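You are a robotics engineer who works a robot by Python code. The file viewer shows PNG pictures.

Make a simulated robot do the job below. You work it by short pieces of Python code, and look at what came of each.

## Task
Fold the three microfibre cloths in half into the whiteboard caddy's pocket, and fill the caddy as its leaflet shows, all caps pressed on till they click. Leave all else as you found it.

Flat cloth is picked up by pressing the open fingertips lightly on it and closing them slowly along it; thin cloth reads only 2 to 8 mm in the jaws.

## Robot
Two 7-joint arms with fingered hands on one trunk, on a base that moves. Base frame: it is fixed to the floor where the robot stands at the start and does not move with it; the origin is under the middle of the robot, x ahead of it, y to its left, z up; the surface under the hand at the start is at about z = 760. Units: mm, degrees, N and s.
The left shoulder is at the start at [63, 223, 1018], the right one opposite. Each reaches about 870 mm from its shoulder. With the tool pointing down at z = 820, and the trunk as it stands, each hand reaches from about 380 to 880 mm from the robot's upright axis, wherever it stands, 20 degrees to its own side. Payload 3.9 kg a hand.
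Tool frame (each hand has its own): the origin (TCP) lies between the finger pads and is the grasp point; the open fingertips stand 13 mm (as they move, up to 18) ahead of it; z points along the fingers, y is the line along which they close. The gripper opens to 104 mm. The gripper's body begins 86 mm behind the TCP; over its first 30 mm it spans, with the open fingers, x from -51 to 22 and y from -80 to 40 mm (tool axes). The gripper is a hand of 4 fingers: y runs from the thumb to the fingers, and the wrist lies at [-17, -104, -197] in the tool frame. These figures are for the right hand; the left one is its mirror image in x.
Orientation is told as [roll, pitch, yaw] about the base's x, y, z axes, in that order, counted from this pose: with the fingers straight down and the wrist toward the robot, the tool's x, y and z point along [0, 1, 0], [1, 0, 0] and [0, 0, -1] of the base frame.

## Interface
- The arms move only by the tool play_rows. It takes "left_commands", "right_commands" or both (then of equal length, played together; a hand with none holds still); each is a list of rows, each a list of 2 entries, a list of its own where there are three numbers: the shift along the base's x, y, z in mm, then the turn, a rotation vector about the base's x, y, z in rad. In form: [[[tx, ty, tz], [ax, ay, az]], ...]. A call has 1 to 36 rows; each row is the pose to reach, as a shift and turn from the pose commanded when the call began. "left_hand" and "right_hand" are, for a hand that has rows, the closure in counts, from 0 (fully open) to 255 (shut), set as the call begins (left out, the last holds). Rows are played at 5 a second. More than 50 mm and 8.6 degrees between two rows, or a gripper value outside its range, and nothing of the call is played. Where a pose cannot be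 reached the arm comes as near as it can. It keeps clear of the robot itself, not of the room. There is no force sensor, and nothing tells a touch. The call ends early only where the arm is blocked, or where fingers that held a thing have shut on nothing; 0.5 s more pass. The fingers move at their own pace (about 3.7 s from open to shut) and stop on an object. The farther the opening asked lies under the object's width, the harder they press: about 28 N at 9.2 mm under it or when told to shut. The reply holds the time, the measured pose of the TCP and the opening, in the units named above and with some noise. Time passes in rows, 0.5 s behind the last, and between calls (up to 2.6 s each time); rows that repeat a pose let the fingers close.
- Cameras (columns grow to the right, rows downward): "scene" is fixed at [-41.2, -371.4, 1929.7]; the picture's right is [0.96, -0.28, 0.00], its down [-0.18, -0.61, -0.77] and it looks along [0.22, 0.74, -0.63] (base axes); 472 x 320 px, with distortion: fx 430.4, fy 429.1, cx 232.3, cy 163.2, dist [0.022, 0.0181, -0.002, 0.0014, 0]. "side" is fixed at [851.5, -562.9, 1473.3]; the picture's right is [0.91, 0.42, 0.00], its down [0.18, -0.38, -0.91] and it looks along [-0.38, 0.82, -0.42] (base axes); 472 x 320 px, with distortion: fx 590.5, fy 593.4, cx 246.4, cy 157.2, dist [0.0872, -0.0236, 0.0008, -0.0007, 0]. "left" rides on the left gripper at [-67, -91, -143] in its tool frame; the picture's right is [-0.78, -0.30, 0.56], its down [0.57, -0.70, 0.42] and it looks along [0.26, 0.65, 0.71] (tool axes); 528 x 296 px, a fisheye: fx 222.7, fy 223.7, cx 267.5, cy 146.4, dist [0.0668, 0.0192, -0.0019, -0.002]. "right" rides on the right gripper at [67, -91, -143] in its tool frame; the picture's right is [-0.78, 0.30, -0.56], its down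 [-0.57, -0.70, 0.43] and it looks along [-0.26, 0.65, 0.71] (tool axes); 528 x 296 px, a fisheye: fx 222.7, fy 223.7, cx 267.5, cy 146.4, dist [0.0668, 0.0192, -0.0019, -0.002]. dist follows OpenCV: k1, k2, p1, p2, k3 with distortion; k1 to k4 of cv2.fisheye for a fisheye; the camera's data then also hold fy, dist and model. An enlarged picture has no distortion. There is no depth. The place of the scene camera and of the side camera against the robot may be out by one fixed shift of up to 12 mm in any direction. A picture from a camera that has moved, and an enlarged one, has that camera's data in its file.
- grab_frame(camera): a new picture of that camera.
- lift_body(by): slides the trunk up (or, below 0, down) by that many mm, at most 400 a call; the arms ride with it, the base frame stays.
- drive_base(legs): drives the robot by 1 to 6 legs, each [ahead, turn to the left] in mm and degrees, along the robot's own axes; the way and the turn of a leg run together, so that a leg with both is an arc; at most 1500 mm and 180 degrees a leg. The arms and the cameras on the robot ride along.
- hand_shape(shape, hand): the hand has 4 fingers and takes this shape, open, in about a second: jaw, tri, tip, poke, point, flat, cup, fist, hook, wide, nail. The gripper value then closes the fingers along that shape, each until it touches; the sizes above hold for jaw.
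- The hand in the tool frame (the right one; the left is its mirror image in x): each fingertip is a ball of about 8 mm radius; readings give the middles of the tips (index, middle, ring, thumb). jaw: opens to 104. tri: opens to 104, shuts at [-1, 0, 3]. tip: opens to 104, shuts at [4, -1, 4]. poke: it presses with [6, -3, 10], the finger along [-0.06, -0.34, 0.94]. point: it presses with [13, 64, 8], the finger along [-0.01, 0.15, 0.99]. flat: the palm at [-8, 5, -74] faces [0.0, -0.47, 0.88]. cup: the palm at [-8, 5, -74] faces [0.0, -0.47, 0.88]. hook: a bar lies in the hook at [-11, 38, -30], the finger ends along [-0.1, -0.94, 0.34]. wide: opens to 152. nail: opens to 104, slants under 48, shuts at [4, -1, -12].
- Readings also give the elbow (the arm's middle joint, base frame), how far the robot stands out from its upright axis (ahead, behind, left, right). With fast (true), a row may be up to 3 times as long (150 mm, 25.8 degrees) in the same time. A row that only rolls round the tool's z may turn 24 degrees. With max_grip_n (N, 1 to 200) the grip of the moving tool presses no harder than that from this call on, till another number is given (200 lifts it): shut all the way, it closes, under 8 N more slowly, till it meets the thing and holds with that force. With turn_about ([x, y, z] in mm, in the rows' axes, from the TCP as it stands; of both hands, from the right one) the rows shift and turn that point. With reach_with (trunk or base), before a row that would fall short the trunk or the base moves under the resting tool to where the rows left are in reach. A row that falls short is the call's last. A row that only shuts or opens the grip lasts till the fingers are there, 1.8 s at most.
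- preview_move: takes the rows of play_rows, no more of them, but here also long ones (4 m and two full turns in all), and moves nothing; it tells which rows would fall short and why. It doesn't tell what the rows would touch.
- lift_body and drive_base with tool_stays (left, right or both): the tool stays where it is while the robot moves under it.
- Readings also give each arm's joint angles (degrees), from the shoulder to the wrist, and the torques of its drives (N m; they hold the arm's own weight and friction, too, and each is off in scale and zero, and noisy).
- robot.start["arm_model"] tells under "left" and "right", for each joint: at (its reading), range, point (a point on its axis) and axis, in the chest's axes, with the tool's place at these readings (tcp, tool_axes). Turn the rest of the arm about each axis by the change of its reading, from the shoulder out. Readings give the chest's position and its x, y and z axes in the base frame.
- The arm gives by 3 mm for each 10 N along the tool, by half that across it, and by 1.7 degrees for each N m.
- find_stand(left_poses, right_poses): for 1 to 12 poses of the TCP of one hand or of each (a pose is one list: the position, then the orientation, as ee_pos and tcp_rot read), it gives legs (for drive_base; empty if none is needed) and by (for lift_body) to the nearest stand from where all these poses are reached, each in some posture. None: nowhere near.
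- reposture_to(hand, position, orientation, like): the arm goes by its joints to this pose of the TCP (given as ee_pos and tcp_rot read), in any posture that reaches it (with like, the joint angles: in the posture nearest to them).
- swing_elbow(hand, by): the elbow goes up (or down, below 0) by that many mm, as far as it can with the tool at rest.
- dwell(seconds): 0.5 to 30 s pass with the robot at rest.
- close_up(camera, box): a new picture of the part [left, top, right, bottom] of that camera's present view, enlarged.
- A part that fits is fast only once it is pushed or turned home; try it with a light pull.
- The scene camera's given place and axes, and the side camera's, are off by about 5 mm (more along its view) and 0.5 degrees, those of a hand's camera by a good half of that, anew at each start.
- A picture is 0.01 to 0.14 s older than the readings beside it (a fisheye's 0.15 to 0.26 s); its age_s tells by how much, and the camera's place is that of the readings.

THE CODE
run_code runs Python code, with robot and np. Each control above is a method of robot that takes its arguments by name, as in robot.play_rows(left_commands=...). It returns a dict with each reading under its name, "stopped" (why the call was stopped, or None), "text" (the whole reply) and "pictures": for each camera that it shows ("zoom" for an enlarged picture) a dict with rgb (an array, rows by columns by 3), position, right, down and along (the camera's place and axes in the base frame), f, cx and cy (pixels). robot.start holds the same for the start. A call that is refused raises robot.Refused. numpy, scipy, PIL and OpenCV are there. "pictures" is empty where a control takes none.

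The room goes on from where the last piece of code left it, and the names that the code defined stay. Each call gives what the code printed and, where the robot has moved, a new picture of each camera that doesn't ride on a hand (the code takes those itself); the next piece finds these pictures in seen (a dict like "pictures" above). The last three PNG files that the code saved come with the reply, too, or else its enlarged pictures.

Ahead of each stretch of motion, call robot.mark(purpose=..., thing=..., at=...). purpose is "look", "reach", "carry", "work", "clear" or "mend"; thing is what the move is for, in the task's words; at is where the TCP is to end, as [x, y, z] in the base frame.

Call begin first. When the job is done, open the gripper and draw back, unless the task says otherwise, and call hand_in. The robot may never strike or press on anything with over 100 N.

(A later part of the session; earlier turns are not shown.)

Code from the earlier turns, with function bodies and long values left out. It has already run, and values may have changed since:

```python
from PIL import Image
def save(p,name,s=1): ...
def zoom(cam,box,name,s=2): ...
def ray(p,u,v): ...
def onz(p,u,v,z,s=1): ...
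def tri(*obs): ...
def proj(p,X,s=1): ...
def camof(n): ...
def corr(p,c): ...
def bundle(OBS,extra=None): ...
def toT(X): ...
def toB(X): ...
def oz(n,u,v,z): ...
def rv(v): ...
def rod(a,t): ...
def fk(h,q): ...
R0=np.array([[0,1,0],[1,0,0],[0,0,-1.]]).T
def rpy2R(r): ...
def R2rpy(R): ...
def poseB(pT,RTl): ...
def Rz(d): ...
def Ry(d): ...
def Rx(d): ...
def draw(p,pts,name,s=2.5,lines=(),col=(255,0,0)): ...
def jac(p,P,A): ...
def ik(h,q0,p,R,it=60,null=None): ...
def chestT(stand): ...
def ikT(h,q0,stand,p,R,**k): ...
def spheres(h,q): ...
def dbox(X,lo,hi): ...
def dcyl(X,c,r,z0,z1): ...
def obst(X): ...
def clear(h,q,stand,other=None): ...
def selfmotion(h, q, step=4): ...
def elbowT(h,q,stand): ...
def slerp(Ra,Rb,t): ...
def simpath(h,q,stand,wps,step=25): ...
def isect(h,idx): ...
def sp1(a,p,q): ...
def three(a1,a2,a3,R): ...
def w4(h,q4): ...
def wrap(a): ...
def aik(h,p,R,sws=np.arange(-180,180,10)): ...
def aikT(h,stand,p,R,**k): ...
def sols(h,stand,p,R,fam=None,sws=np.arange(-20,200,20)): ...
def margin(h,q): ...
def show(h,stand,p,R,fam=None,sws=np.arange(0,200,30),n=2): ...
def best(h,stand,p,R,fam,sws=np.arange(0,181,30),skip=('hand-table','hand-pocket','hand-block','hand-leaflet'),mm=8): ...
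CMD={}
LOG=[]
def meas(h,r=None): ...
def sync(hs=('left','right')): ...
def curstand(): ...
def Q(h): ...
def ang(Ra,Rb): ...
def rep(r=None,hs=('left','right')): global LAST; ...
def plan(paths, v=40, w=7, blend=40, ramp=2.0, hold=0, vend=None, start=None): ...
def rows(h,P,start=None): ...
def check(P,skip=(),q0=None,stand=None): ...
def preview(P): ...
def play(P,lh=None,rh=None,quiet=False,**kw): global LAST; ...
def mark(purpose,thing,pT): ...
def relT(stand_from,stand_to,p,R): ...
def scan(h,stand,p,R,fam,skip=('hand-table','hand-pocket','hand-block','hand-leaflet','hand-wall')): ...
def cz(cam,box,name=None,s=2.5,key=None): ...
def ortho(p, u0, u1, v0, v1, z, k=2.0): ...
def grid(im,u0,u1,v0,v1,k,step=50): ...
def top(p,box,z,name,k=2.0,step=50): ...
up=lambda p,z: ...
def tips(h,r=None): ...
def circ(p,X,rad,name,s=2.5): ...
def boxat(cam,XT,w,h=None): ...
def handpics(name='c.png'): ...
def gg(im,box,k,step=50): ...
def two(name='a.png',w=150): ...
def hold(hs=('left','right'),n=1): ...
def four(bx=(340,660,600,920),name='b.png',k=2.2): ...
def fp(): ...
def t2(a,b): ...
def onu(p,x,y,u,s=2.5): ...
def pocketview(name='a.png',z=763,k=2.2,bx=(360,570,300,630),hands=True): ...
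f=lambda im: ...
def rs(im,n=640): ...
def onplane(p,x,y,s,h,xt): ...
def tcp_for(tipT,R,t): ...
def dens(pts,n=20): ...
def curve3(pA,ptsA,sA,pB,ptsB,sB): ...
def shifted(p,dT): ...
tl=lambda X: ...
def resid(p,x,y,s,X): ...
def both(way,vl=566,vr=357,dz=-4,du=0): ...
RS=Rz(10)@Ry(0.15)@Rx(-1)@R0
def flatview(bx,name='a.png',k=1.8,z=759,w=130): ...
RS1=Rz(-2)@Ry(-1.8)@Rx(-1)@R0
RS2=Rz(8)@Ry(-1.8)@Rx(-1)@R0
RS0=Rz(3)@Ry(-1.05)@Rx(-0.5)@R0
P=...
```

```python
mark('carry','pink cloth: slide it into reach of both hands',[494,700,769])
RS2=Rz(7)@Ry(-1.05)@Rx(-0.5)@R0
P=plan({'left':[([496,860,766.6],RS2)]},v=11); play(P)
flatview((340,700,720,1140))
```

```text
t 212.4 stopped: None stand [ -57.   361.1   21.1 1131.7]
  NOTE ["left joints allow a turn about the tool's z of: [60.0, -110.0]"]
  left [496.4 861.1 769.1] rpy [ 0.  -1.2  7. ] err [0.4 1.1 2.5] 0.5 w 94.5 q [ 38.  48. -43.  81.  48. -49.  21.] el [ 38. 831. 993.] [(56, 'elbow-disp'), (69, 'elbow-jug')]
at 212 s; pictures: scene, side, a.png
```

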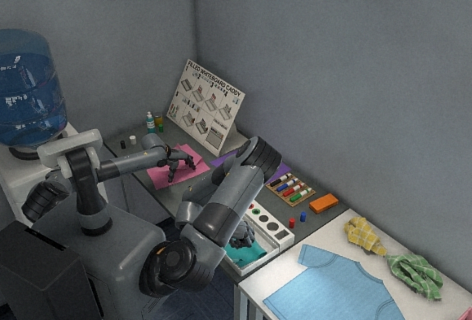

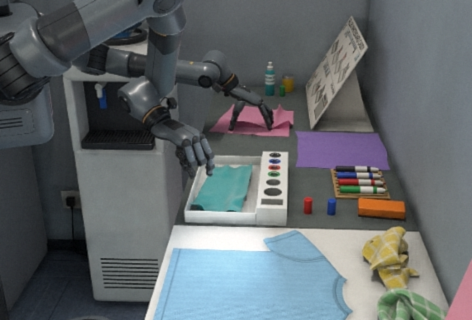

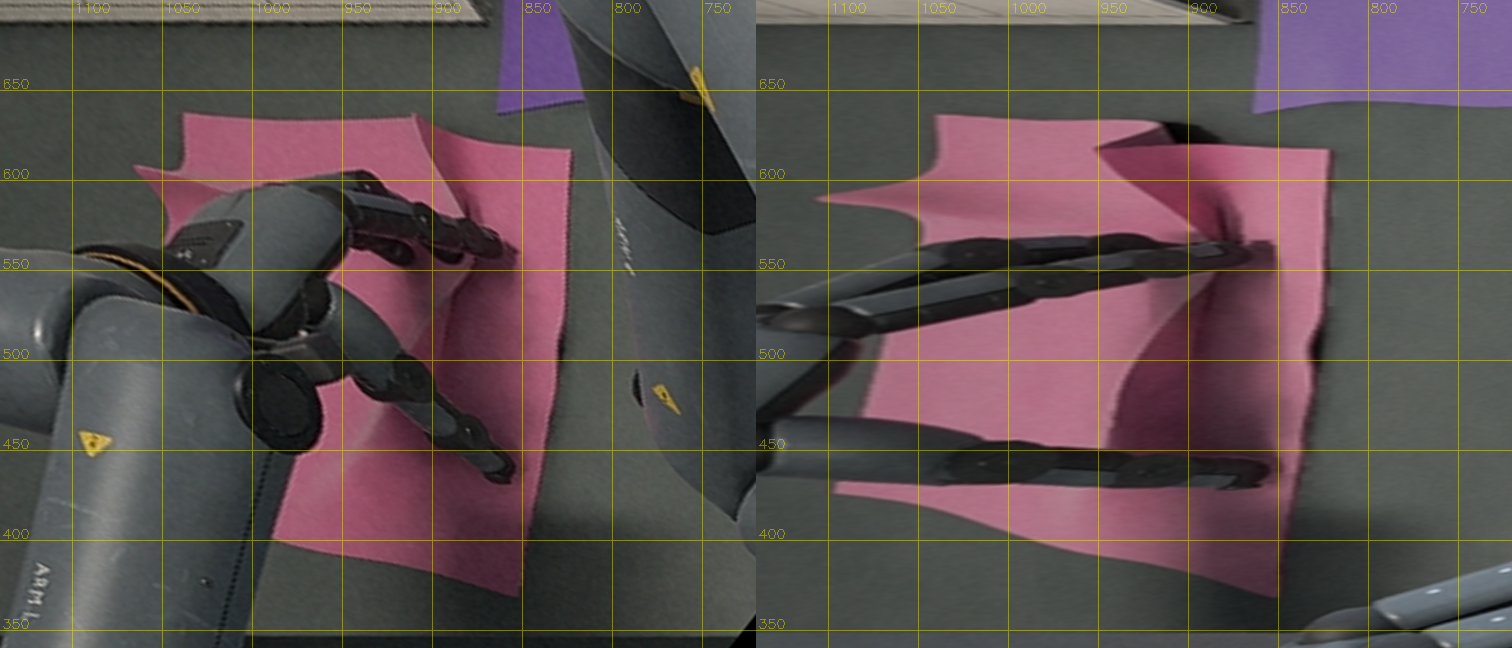

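```python
bx=(340,520,800,980); c=[420,890,759]
A=ortho(cz('scene',boxat('scene',c,60)),*bx,759,3.5); L=ortho(cz('left',boxat('left',c,260,260)),*bx,759,3.5)
Image.fromarray(np.hstack([gg(A,bx,3.5),gg(np.clip(L*1.5,0,255).astype(np.uint8),bx,3.5)])).save('a.png')
for r in LOG:
    if r['time_s']<60: print(r['time_s'],r['left_width'],r['right_width'],round(r['left_ee_pos'][2],1),round(r['right_ee_pos'][2],1))
```

```text
2.0 103.7 103.7 1070.4 1037.8
4.2 66.4 103.7 1002.0 1038.5
9.2 66.4 103.7 1000.8 1038.0
11.2 66.4 65.9 915.9 915.3
15.9 66.4 65.9 916.0 915.2
18.4 62.4 65.9 770.5 772.8
20.0 0.0 43.5 770.9 773.2
28.4 0.0 7.8 770.0 772.5
31.1 86.1 0.0 798.6 800.7
32.1 86.1 77.8 796.6 800.2
33.7 85.9 77.2 769.4 772.7
35.4 43.7 39.4 770.0 772.9
36.5 38.6 31.1 770.0 772.6
37.7 29.2 18.9 769.4 772.3
39.0 13.2 10.3 769.2 772.1
41.5 6.2 7.0 810.5 812.8
43.6 6.2 6.5 920.6 922.6
48.5 6.2 6.5 960.1 934.3
50.4 5.7 6.5 925.3 874.3
53.6 4.3 6.5 881.7 834.4
56.4 4.3 6.5 789.8 783.4
59.3 4.3 6.5 872.3 842.5
at 215 s; pictures: a.png
```

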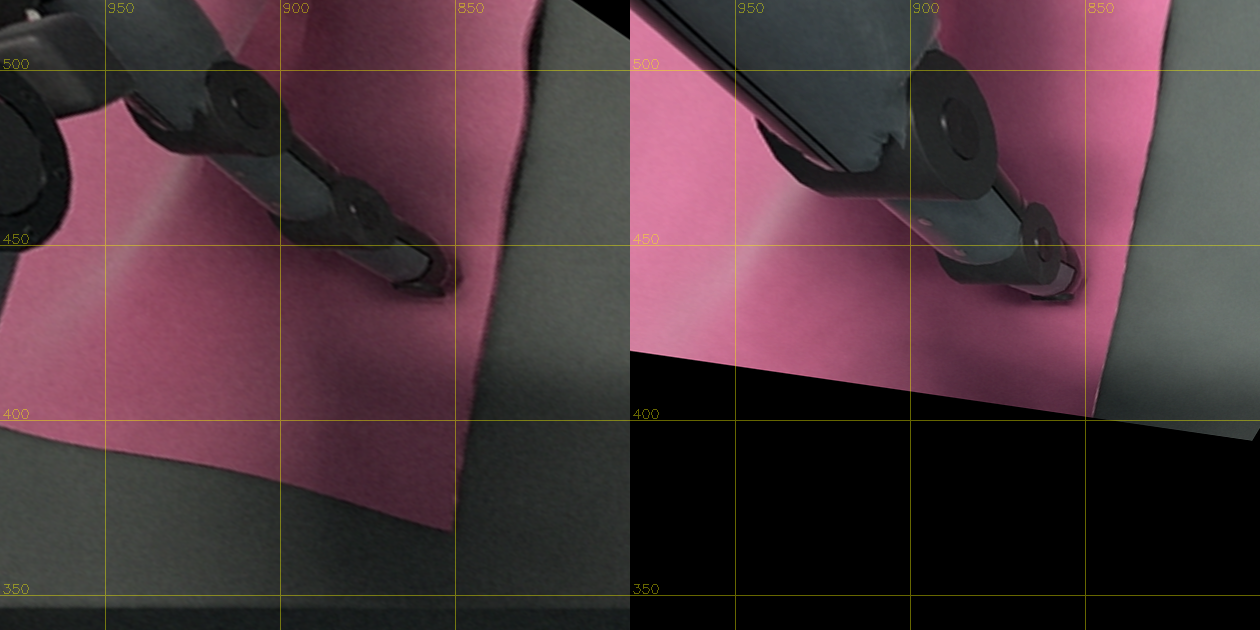

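```python
RP=Rz(34)@Ry(-1.1)@Rx(-0.3)@R0; pP=np.array([397.5,870,768.7])
mark('reach','pink cloth: its near corner',pP)
p0=CMD['left'][0]
P=plan({'left':[(up(p0,790),RS2,16),(np.array([420,868,795.]),slerp(RS2,RP,0.8)),(up(pP,780),RP,12),(pP,RP,5)]},v=28,blend=15); check(P)
if preview(P): play(P,lh=62,max_grip_n=7)
fp(); print(np.array([toT(t) for t in tips('left')]))
c=[400,872,765]
sd=cz('side',boxat('side',c,70),'a.png'); lc=cz('left',boxat('left',c,190,190),'b.png',s=1.6)
```

```text
sim left rows 11 err 0.1 margin 40 q [ 19.  56. -36. 103.  24. -62.  59.] el [-51. 841. 977.] [(41, 'elbow-disp', 4), (61, 'elbow-jug', 2), (71, 'hand-table', 10), (174, 'cam-pocket', 10)]
  preview: every row is in reach
t 217.2 stopped: None stand [ -57.1  360.9   21.1 1131.8]
  NOTE ["left joints allow a turn about the tool's z of: [140.0, -140.0]"]
  left [397.7 868.4 770.2] rpy [-0.3 -1.1 34. ] err [ 0.2 -1.6  1.5] 0.0 w 79.1 q [ 19.  55. -35. 104.  24. -63.  58.] el [-52. 838. 973.] [(48, 'elbow-disp'), (72, 'hand-table')]
left [[-10.8, 47.6, 3.7], [11.6, 47.4, 4.5], [33.1, 47.2, 1.3], [0.1, -48.2, 3.4]]
right [[8.3, 21.8, 4.2], [-11.2, -2.5, -46.3], [-30.5, -6.6, -54.6], [-0.2, -24.0, 2.7]]
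[[443.2 886.1 767.5]
 [430.5 904.5 766.6]
 [418.3 922.2 769.6]
 [357.7 841.5 765.9]]
at 217 s; pictures: scene, side, a.png, b.png
```

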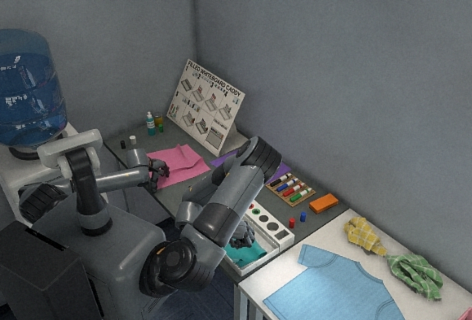

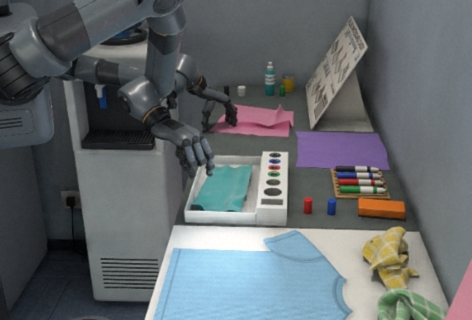

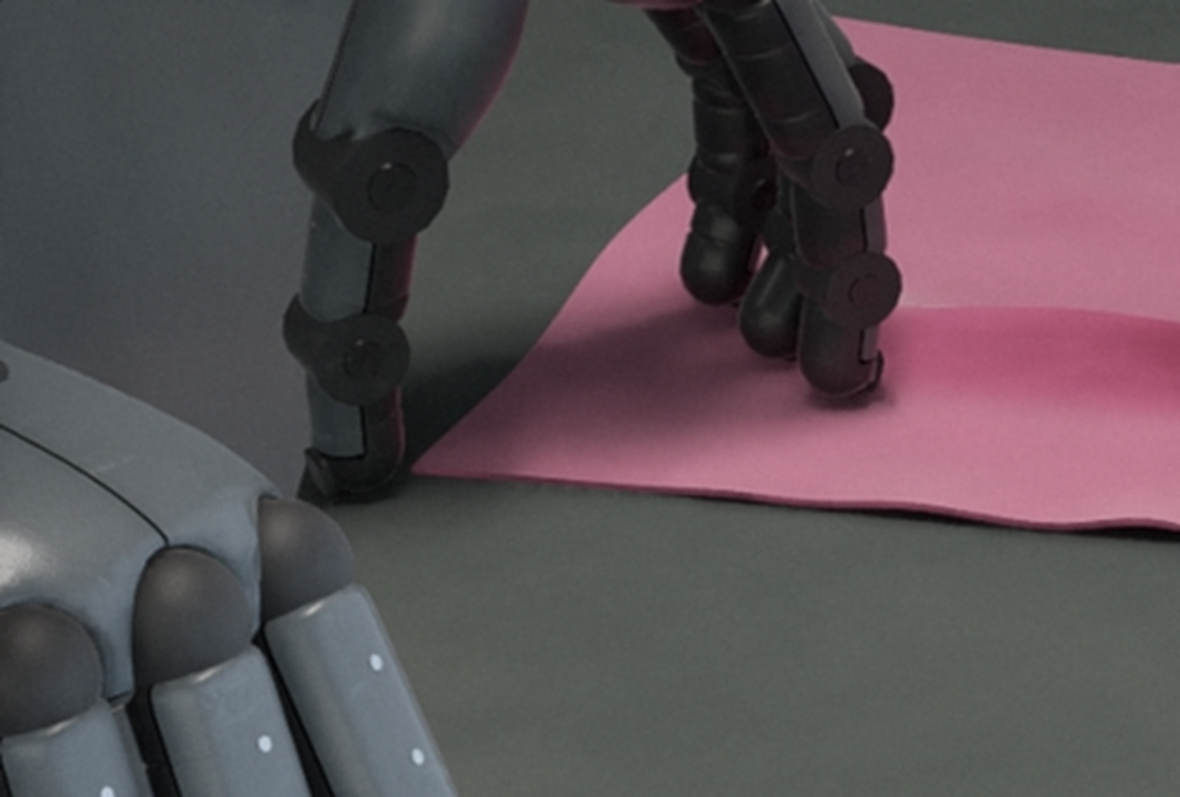

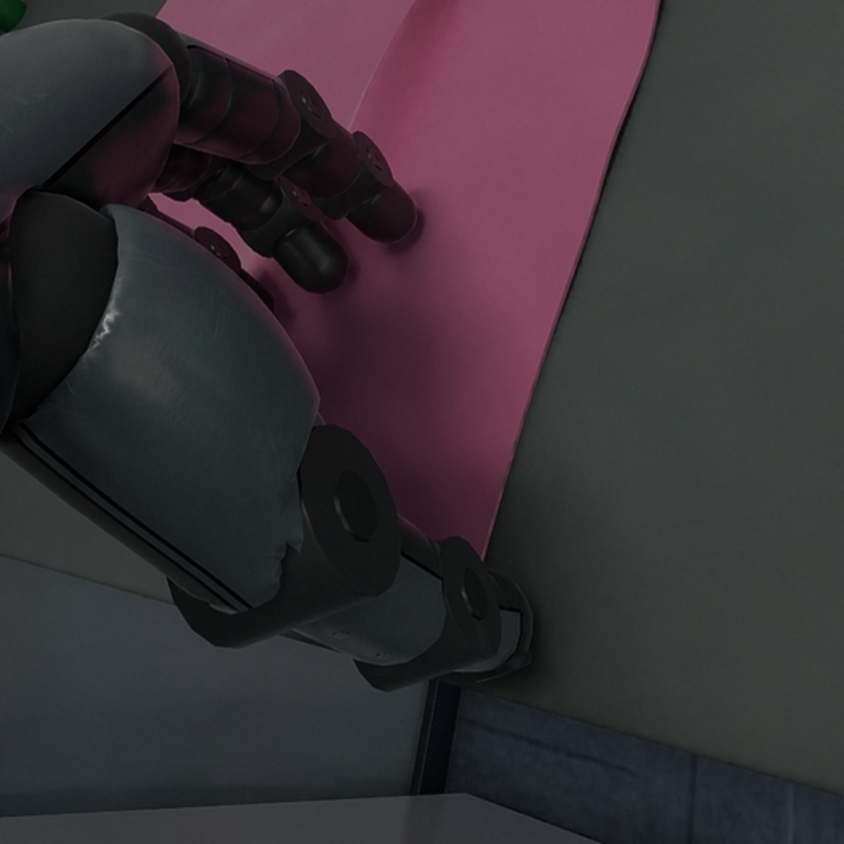

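```python
RP=Rz(34)@Ry(-0.4)@Rx(-0.3)@R0; pP=np.array([397.5,870,769.0])
play({'left':[(pP,RP)]*4},lh=150,max_grip_n=7)
fp(); print(np.array([toT(t) for t in tips('left')]))
sd=cz('side',boxat('side',c,70),'a.png'); lc=cz('left',boxat('left',c,150,150),'b.png',s=1.6)
```

```text
t 218.4 stopped: None stand [ -56.7  360.9   21.1 1131.7]
  NOTE ["left joints allow a turn about the tool's z of: [140.0, -80.0]"]
  left [398.  868.5 770.9] rpy [-0.2 -0.5 34. ] err [ 0.5 -1.5  1.9] 0.1 w 45.9 q [ 20.  55. -35. 103.  25. -63.  58.] el [-49. 840. 974.] [(48, 'elbow-disp'), (73, 'hand-table')]
left [[-9.6, 27.8, 3.5], [11.4, 34.2, 4.1], [32.6, 26.7, 1.1], [-0.3, -30.6, 3.5]]
right [[8.3, 21.8, 4.2], [-11.2, -2.5, -46.3], [-30.5, -6.6, -54.6], [-0.2, -24.0, 2.7]]
[[426.5 876.1 767.7]
 [420.1 897.1 767.1]
 [402.  910.5 769.9]
 [372.9 851.2 767.1]]
at 219 s; pictures: scene, side, a.png, b.png
```

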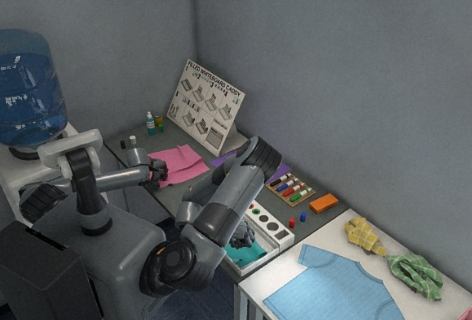

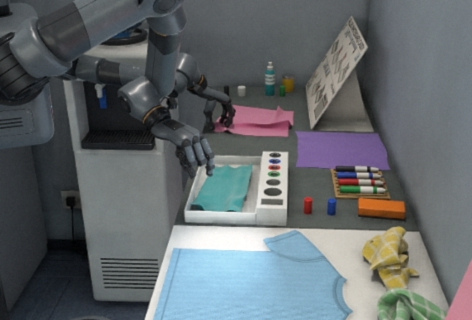

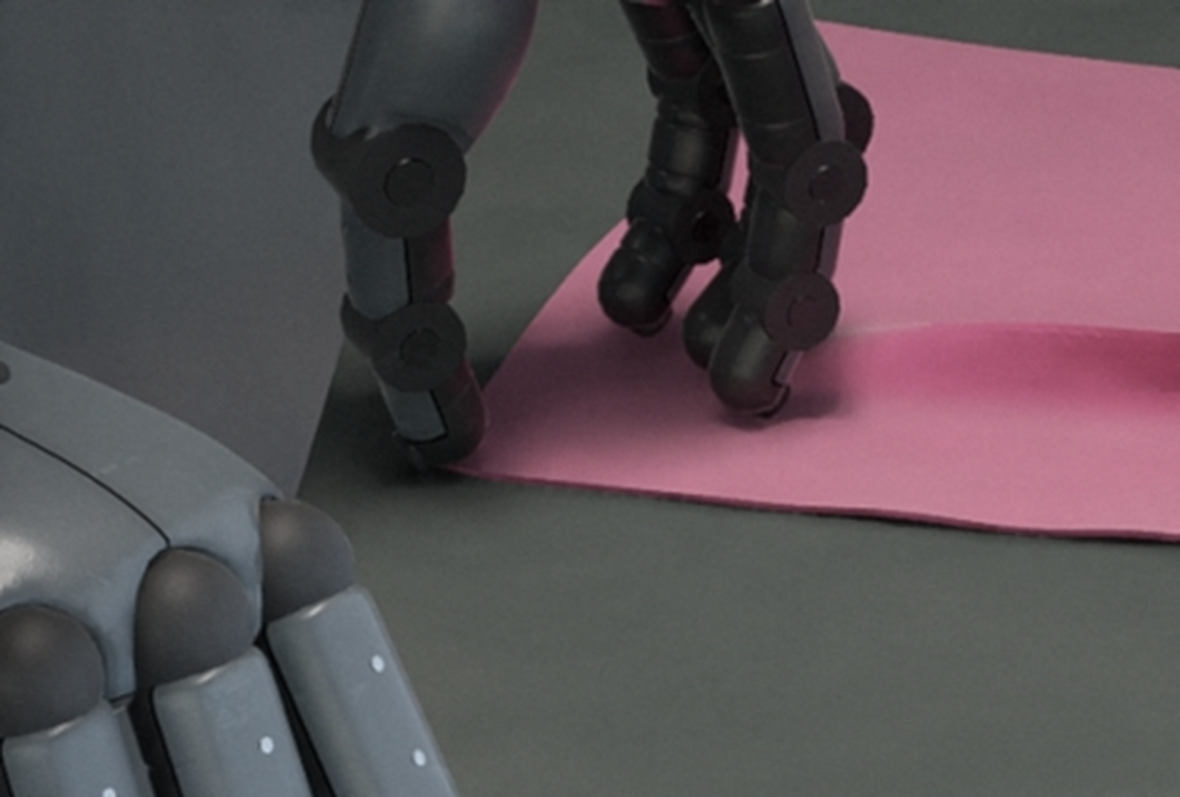

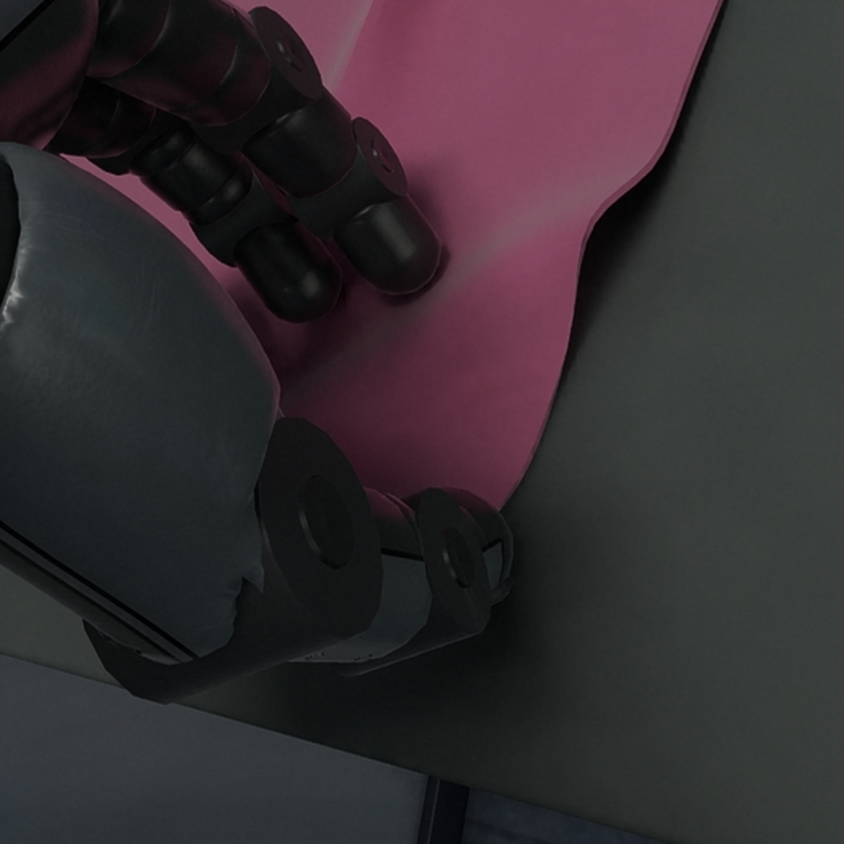

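```python
sd=cz('side',boxat('side',c,70),'a.png'); lc=cz('left',boxat('left',c,150,150),'b.png',s=1.6); sc=cz('scene',boxat('scene',c,50),'c.png')
```

```text
at 219 s; pictures: a.png, b.png, c.png
```

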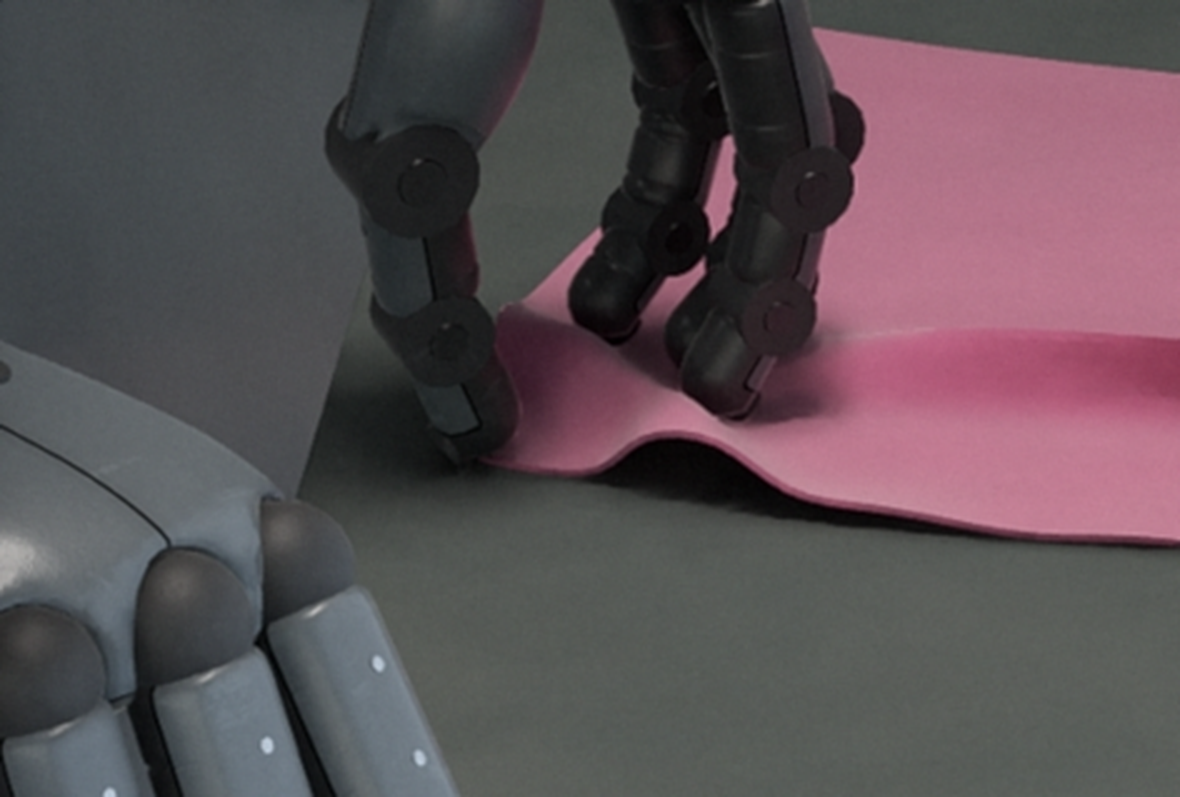

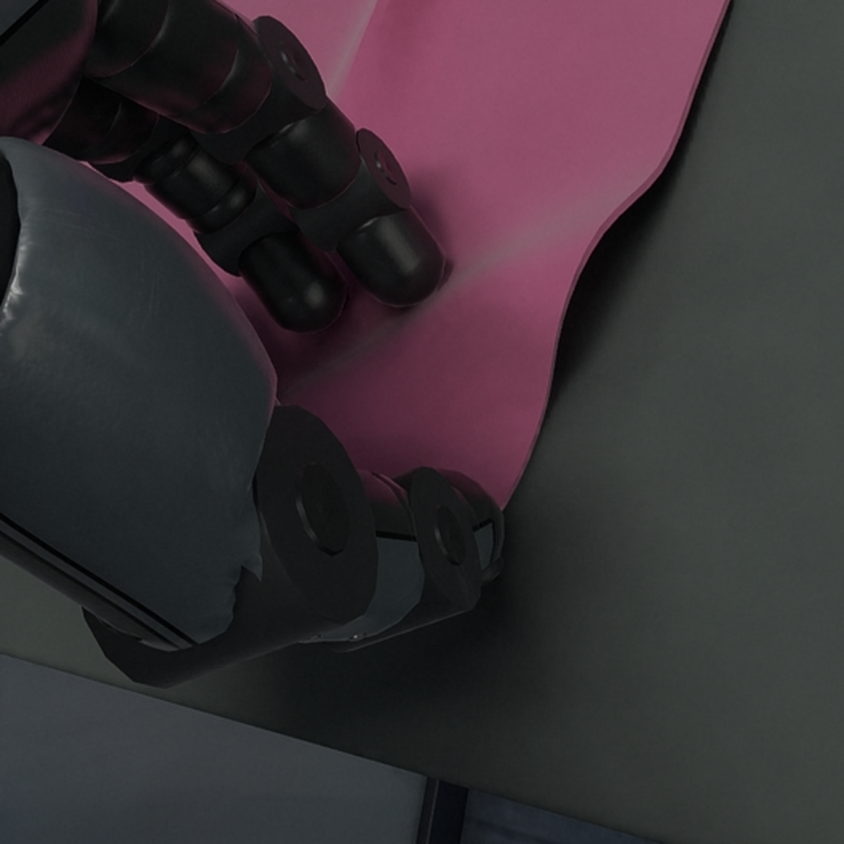

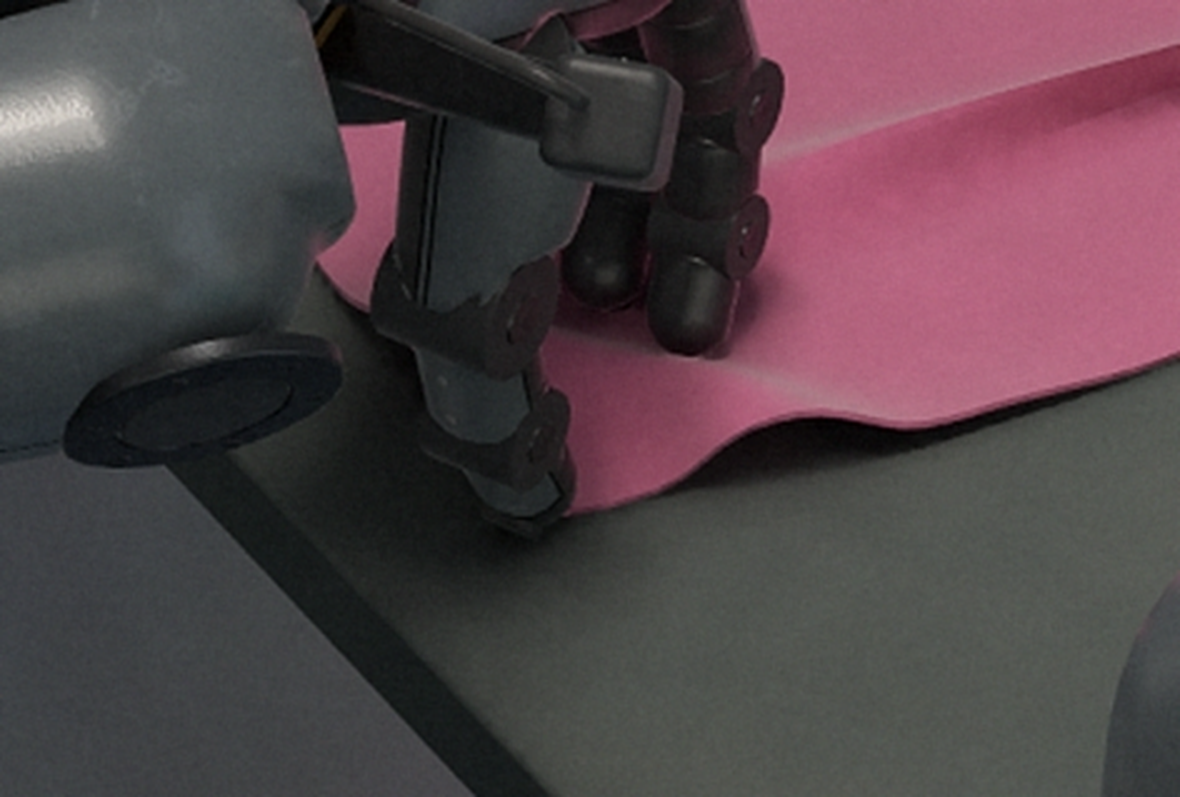

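```python
play({'left':[(pP+[0,0,0.5],RP)]*6},lh=228,max_grip_n=7.5)
fp()
```

```text
t 221.1 stopped: stopped in row 6 (left hand): the held thing left the tool; the commanded pose is now the measured one stand [ -56.6  361.3   21.1 1131.6]
  NOTE ["left joints allow a turn about the tool's z of: [140.0, -140.0]", 'stopped in row 6 (left hand): the held thing left the tool; the commanded pose is now the measured one']
  left [397.8 868.  770.1] rpy [-0.2 -0.2 34. ] err [ 0.3 -2.   0.6] 0.2 w 16.2 q [ 20.  55. -35. 103.  25. -63.  58.] el [-49. 840. 974.] [(48, 'elbow-disp'), (73, 'hand-table')]
Traceback (most recent call last):
  File "code151", line 2, in <module>
    play({'left':[(pP+[0,0,0.5],RP)]*6},lh=228,max_grip_n=7.5)
    ~~~~^^^^^^^^^^^^^^^^^^^^^^^^^^^^^^^^^^^^^^^^^^^^^^^^^^^^^^
  File "code23", line 73, in play
    if r['stopped']: sync(tuple(P)); raise RuntimeError('stopped: '+str(r['stopped']))
                                     ^^^^^^^^^^^^^^^^^^^^^^^^^^^^^^^^^^^^^^^^^^^^^^^^^
RuntimeError: stopped: stopped in row 6 (left hand): the held thing left the tool; the commanded pose is now the measured one
at 221 s; pictures: scene, side
```

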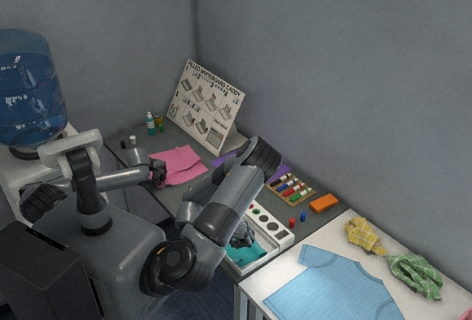

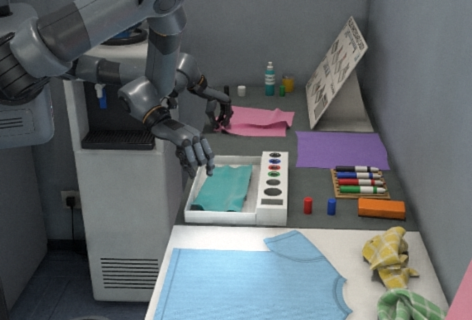

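```python
sd=cz('side',boxat('side',c,60),'a.png'); lc=cz('left',boxat('left',c,130,130),'b.png',s=1.6); sc=cz('scene',boxat('scene',c,45),'c.png')
```

```text
at 221 s; pictures: a.png, b.png, c.png
```

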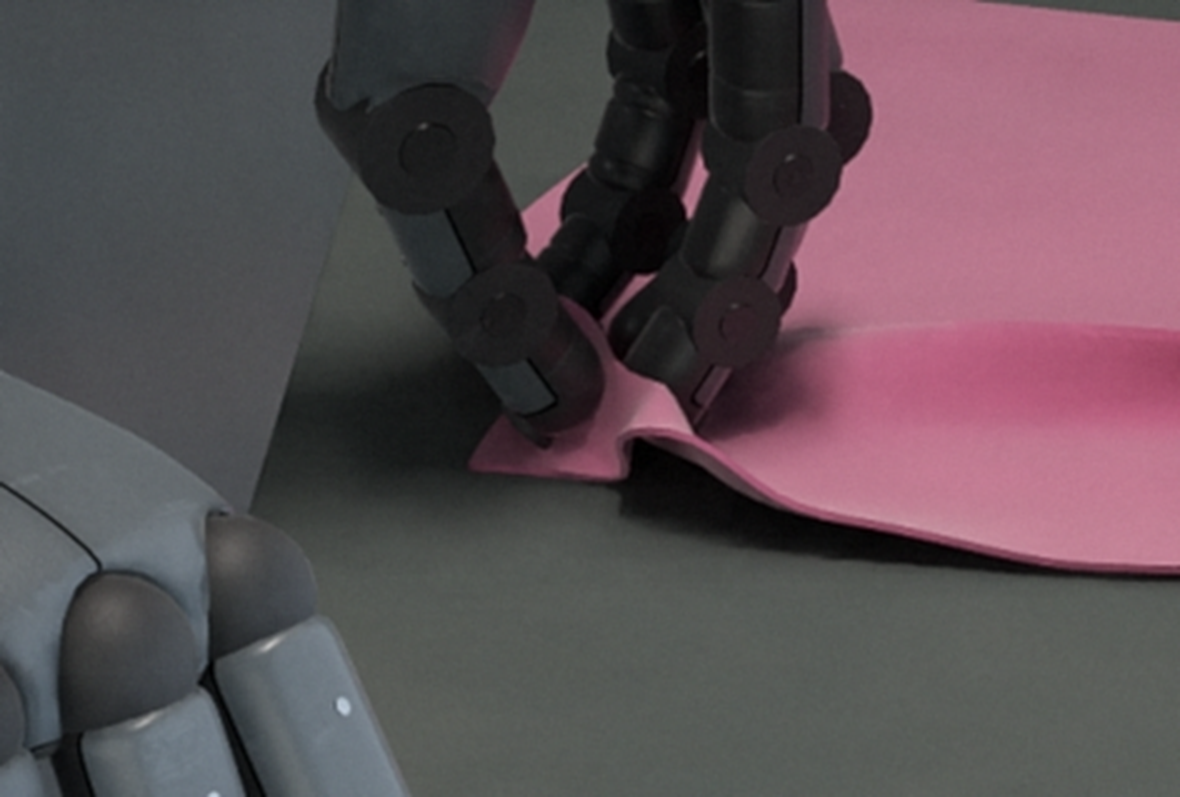

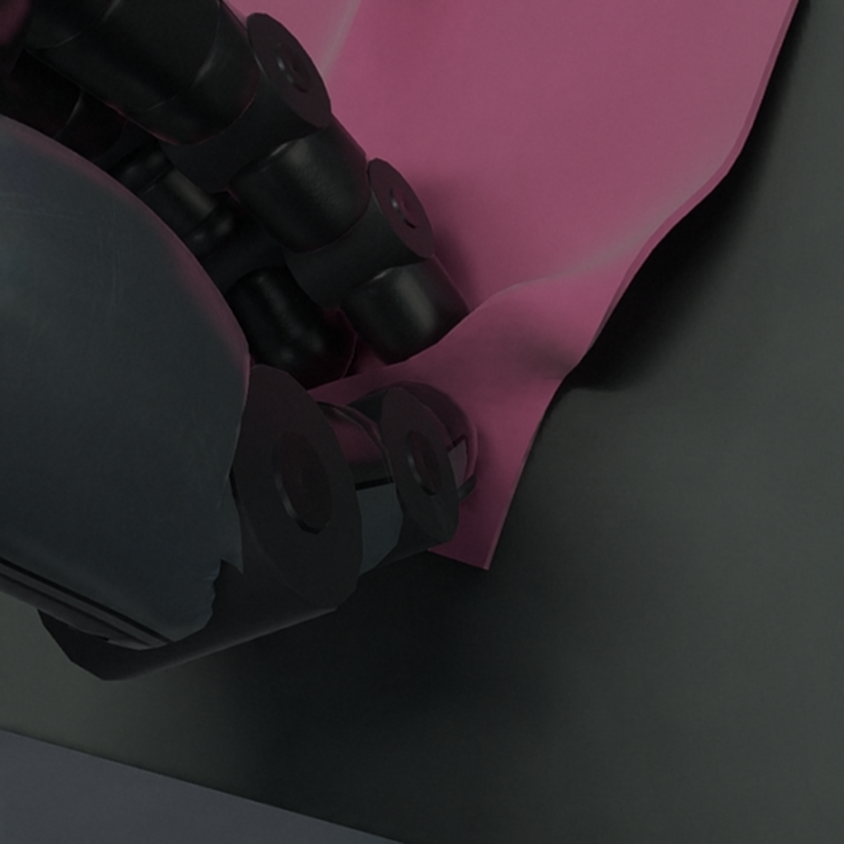

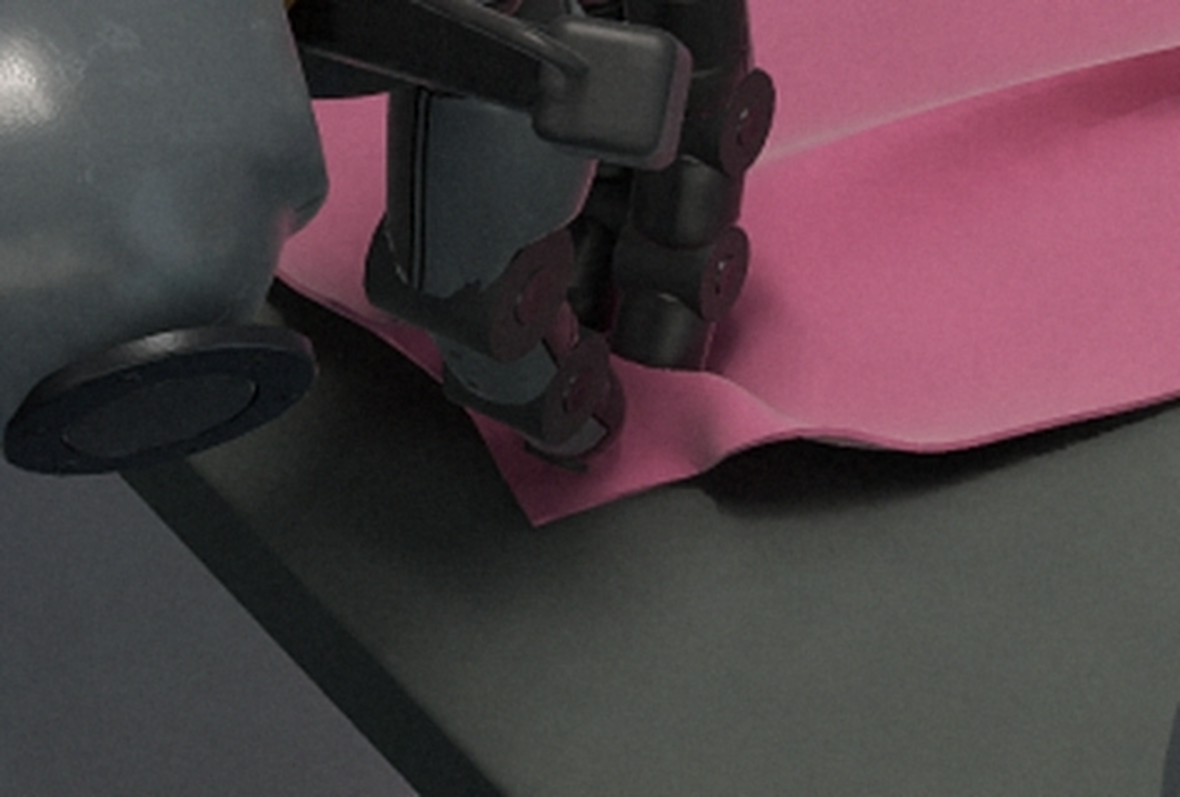

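```python
y=RP[:,1]; pq=np.array([397.5,870,769.0])
P={'left':[(pq-y*d,RP) for d in (1.5,3,4,4,4)]}
try: play(P,lh=255,max_grip_n=14)
except RuntimeError as e: print(e)
fp()
p0=CMD['left'][0]
P={'left':[(p0+np.array(d),RP) for d in [(0,0,4),(2,1,12),(6,3,24),(10,5,36)]]}
try: play(P)
except RuntimeError as e: print(e)
fp()
c=CMD['left'][0]
sd=cz('side',boxat('side',c,70),'a.png'); lc=cz('left',boxat('left',c,130,130),'b.png',s=1.6)
```

```text
t 222.5 stopped: None stand [ -56.6  361.1   21.1 1131.7]
  NOTE ["left joints allow a turn about the tool's z of: [150.0, -150.0]"]
  left [394.8 868.5 770.1] rpy [-0.2 -0.3 34. ] err [0.6 0.8 1.1] 0.1 w 11.1 q [ 19.  55. -35. 104.  25. -63.  58.] el [-52. 840. 974.] [(47, 'elbow-disp'), (73, 'hand-table')]
left [[-7.9, 9.2, 2.6], [11.1, 14.8, 2.0], [29.9, 9.4, 1.1], [-0.7, -5.0, -0.2]]
right [[8.3, 21.8, 4.2], [-11.2, -2.5, -46.3], [-30.5, -6.6, -54.6], [-0.2, -24.0, 2.7]]
t 223.8 stopped: None stand [ -56.6  361.1   21.1 1131.7]
  NOTE ["left joints allow a turn about the tool's z of: [140.0, -80.0]"]
  left [404.4 873.4 805.3] rpy [-0.3 -0.2 34. ] err [0.2 0.6 0.3] 0.2 w 11.1 q [ 22.  56. -33. 105.  29. -67.  56.] el [-42. 845. 985.] [(41, 'elbow-disp'), (69, 'elbow-jug')]
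left [[-7.9, 9.2, 2.6], [11.1, 14.8, 2.0], [29.9, 9.4, 1.1], [-0.7, -5.0, -0.2]]
right [[8.3, 21.8, 4.2], [-11.2, -2.5, -46.3], [-30.5, -6.6, -54.6], [-0.2, -24.0, 2.7]]
at 224 s; pictures: scene, side, a.png, b.png
```

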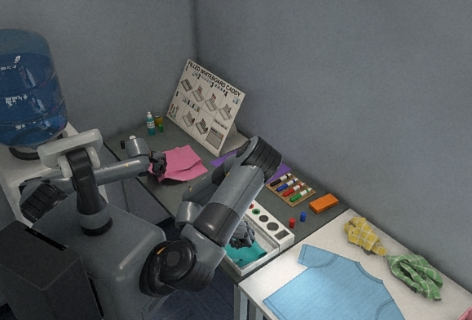

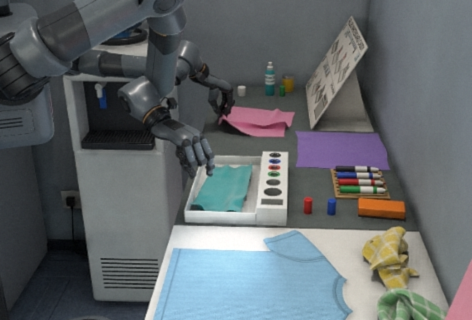

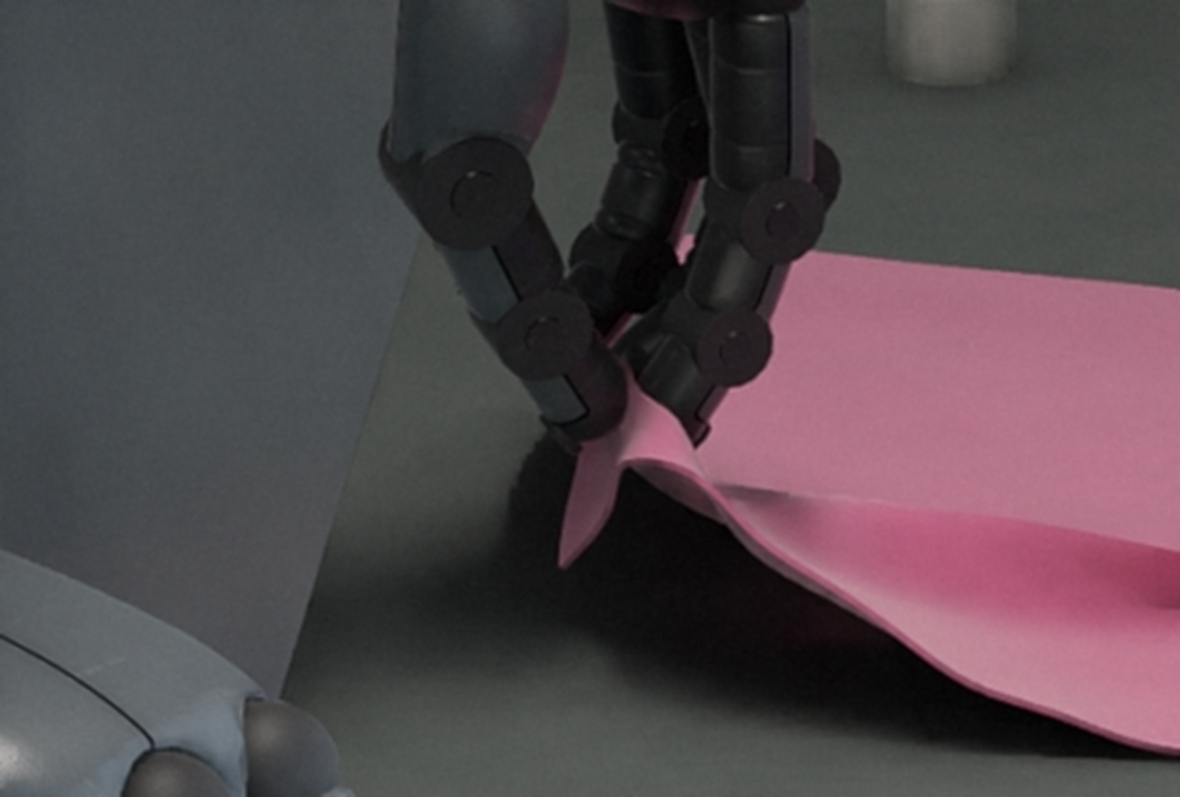

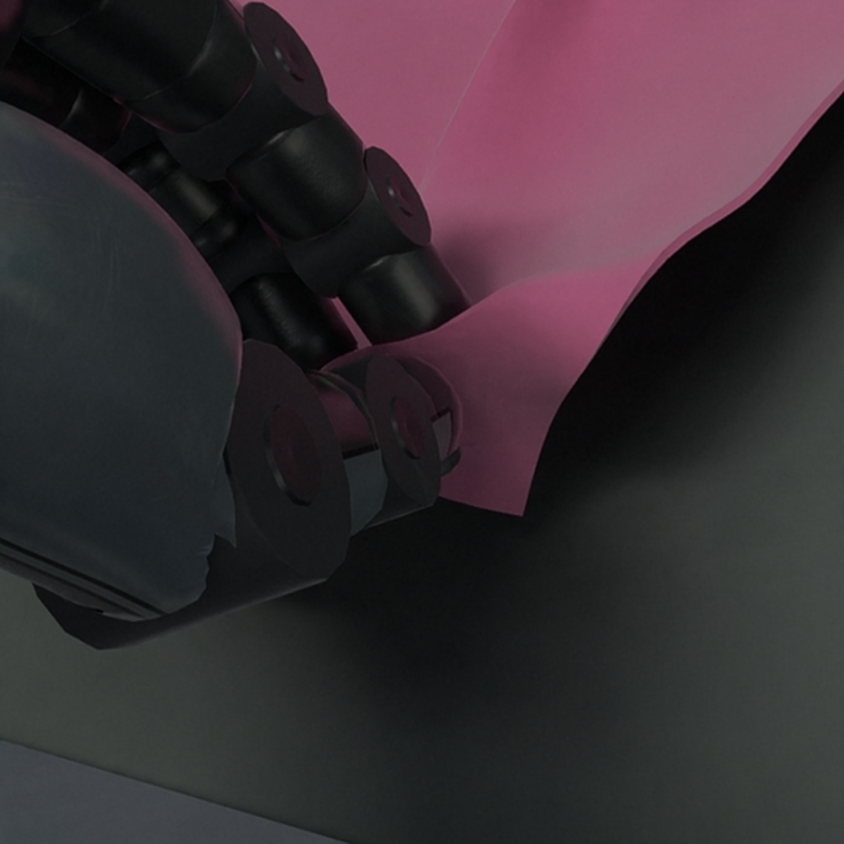

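```python
RH=Rz(5)@Ry(-22)@R0
mark('carry','pink cloth',[485,610,1105])
P=plan({'left':[([440,850,890],slerp(RP,RH,0.25),22),([475,760,1020],slerp(RP,RH,0.7),28),([485,640,1100],RH,22),([485,610,1106],RH,12)]},v=28); check(P)
if preview(P): play(P)
fp()
```

```text
sim left rows 21 err 0.1 margin 20 q [ 57.  45. -38. 124.  33. -84.  54.] el [ 110.  822. 1057.] [(33, 'elbow-disp', 5), (45, 'elbow-jug', 10), (97, 'cam-ofore', 20), (116, 'hand-table', 0)]
  preview: every row is in reach
t 228.4 stopped: None stand [ -56.4  361.    21.1 1131. ]
  NOTE ["left joints allow a turn about the tool's z of: [220.0, -110.0]"]
  left [ 485.3  610.6 1106.2] rpy [ -0.2 -22.    5.3] err [0.3 0.6 0.2] 0.3 w 6.8 q [ 57.  45. -38. 124.  33. -84.  54.] el [ 110.  822. 1056.] [(80, 'elbow-disp'), (85, 'elbow-jug')]
left [[-6.3, 7.9, 4.6], [10.5, 12.5, 1.6], [29.5, 7.3, 1.5], [1.2, -5.1, 1.7]]
right [[8.3, 21.8, 4.2], [-11.2, -2.5, -46.3], [-30.5, -6.6, -54.6], [-0.2, -24.0, 2.7]]
at 228 s; pictures: scene, side
```

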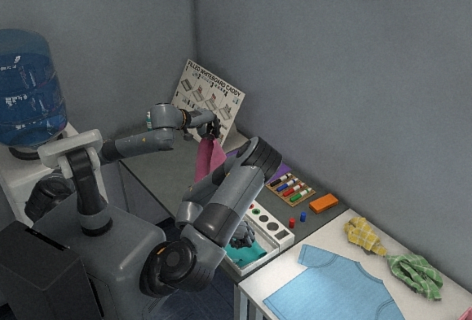

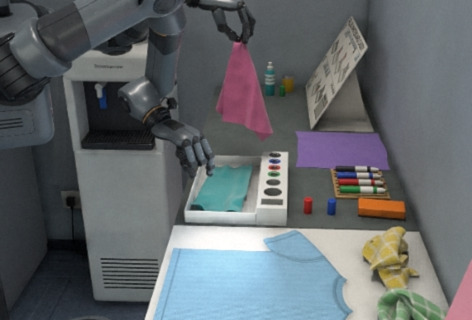

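```python
sd=cz('side',boxat('side',[490,590,930],240),'a.png'); sc=cz('scene',boxat('scene',[490,600,900],150),'b.png'); handpics('c.png')
```

```text
at 230 s; pictures: a.png, b.png, c.png
```

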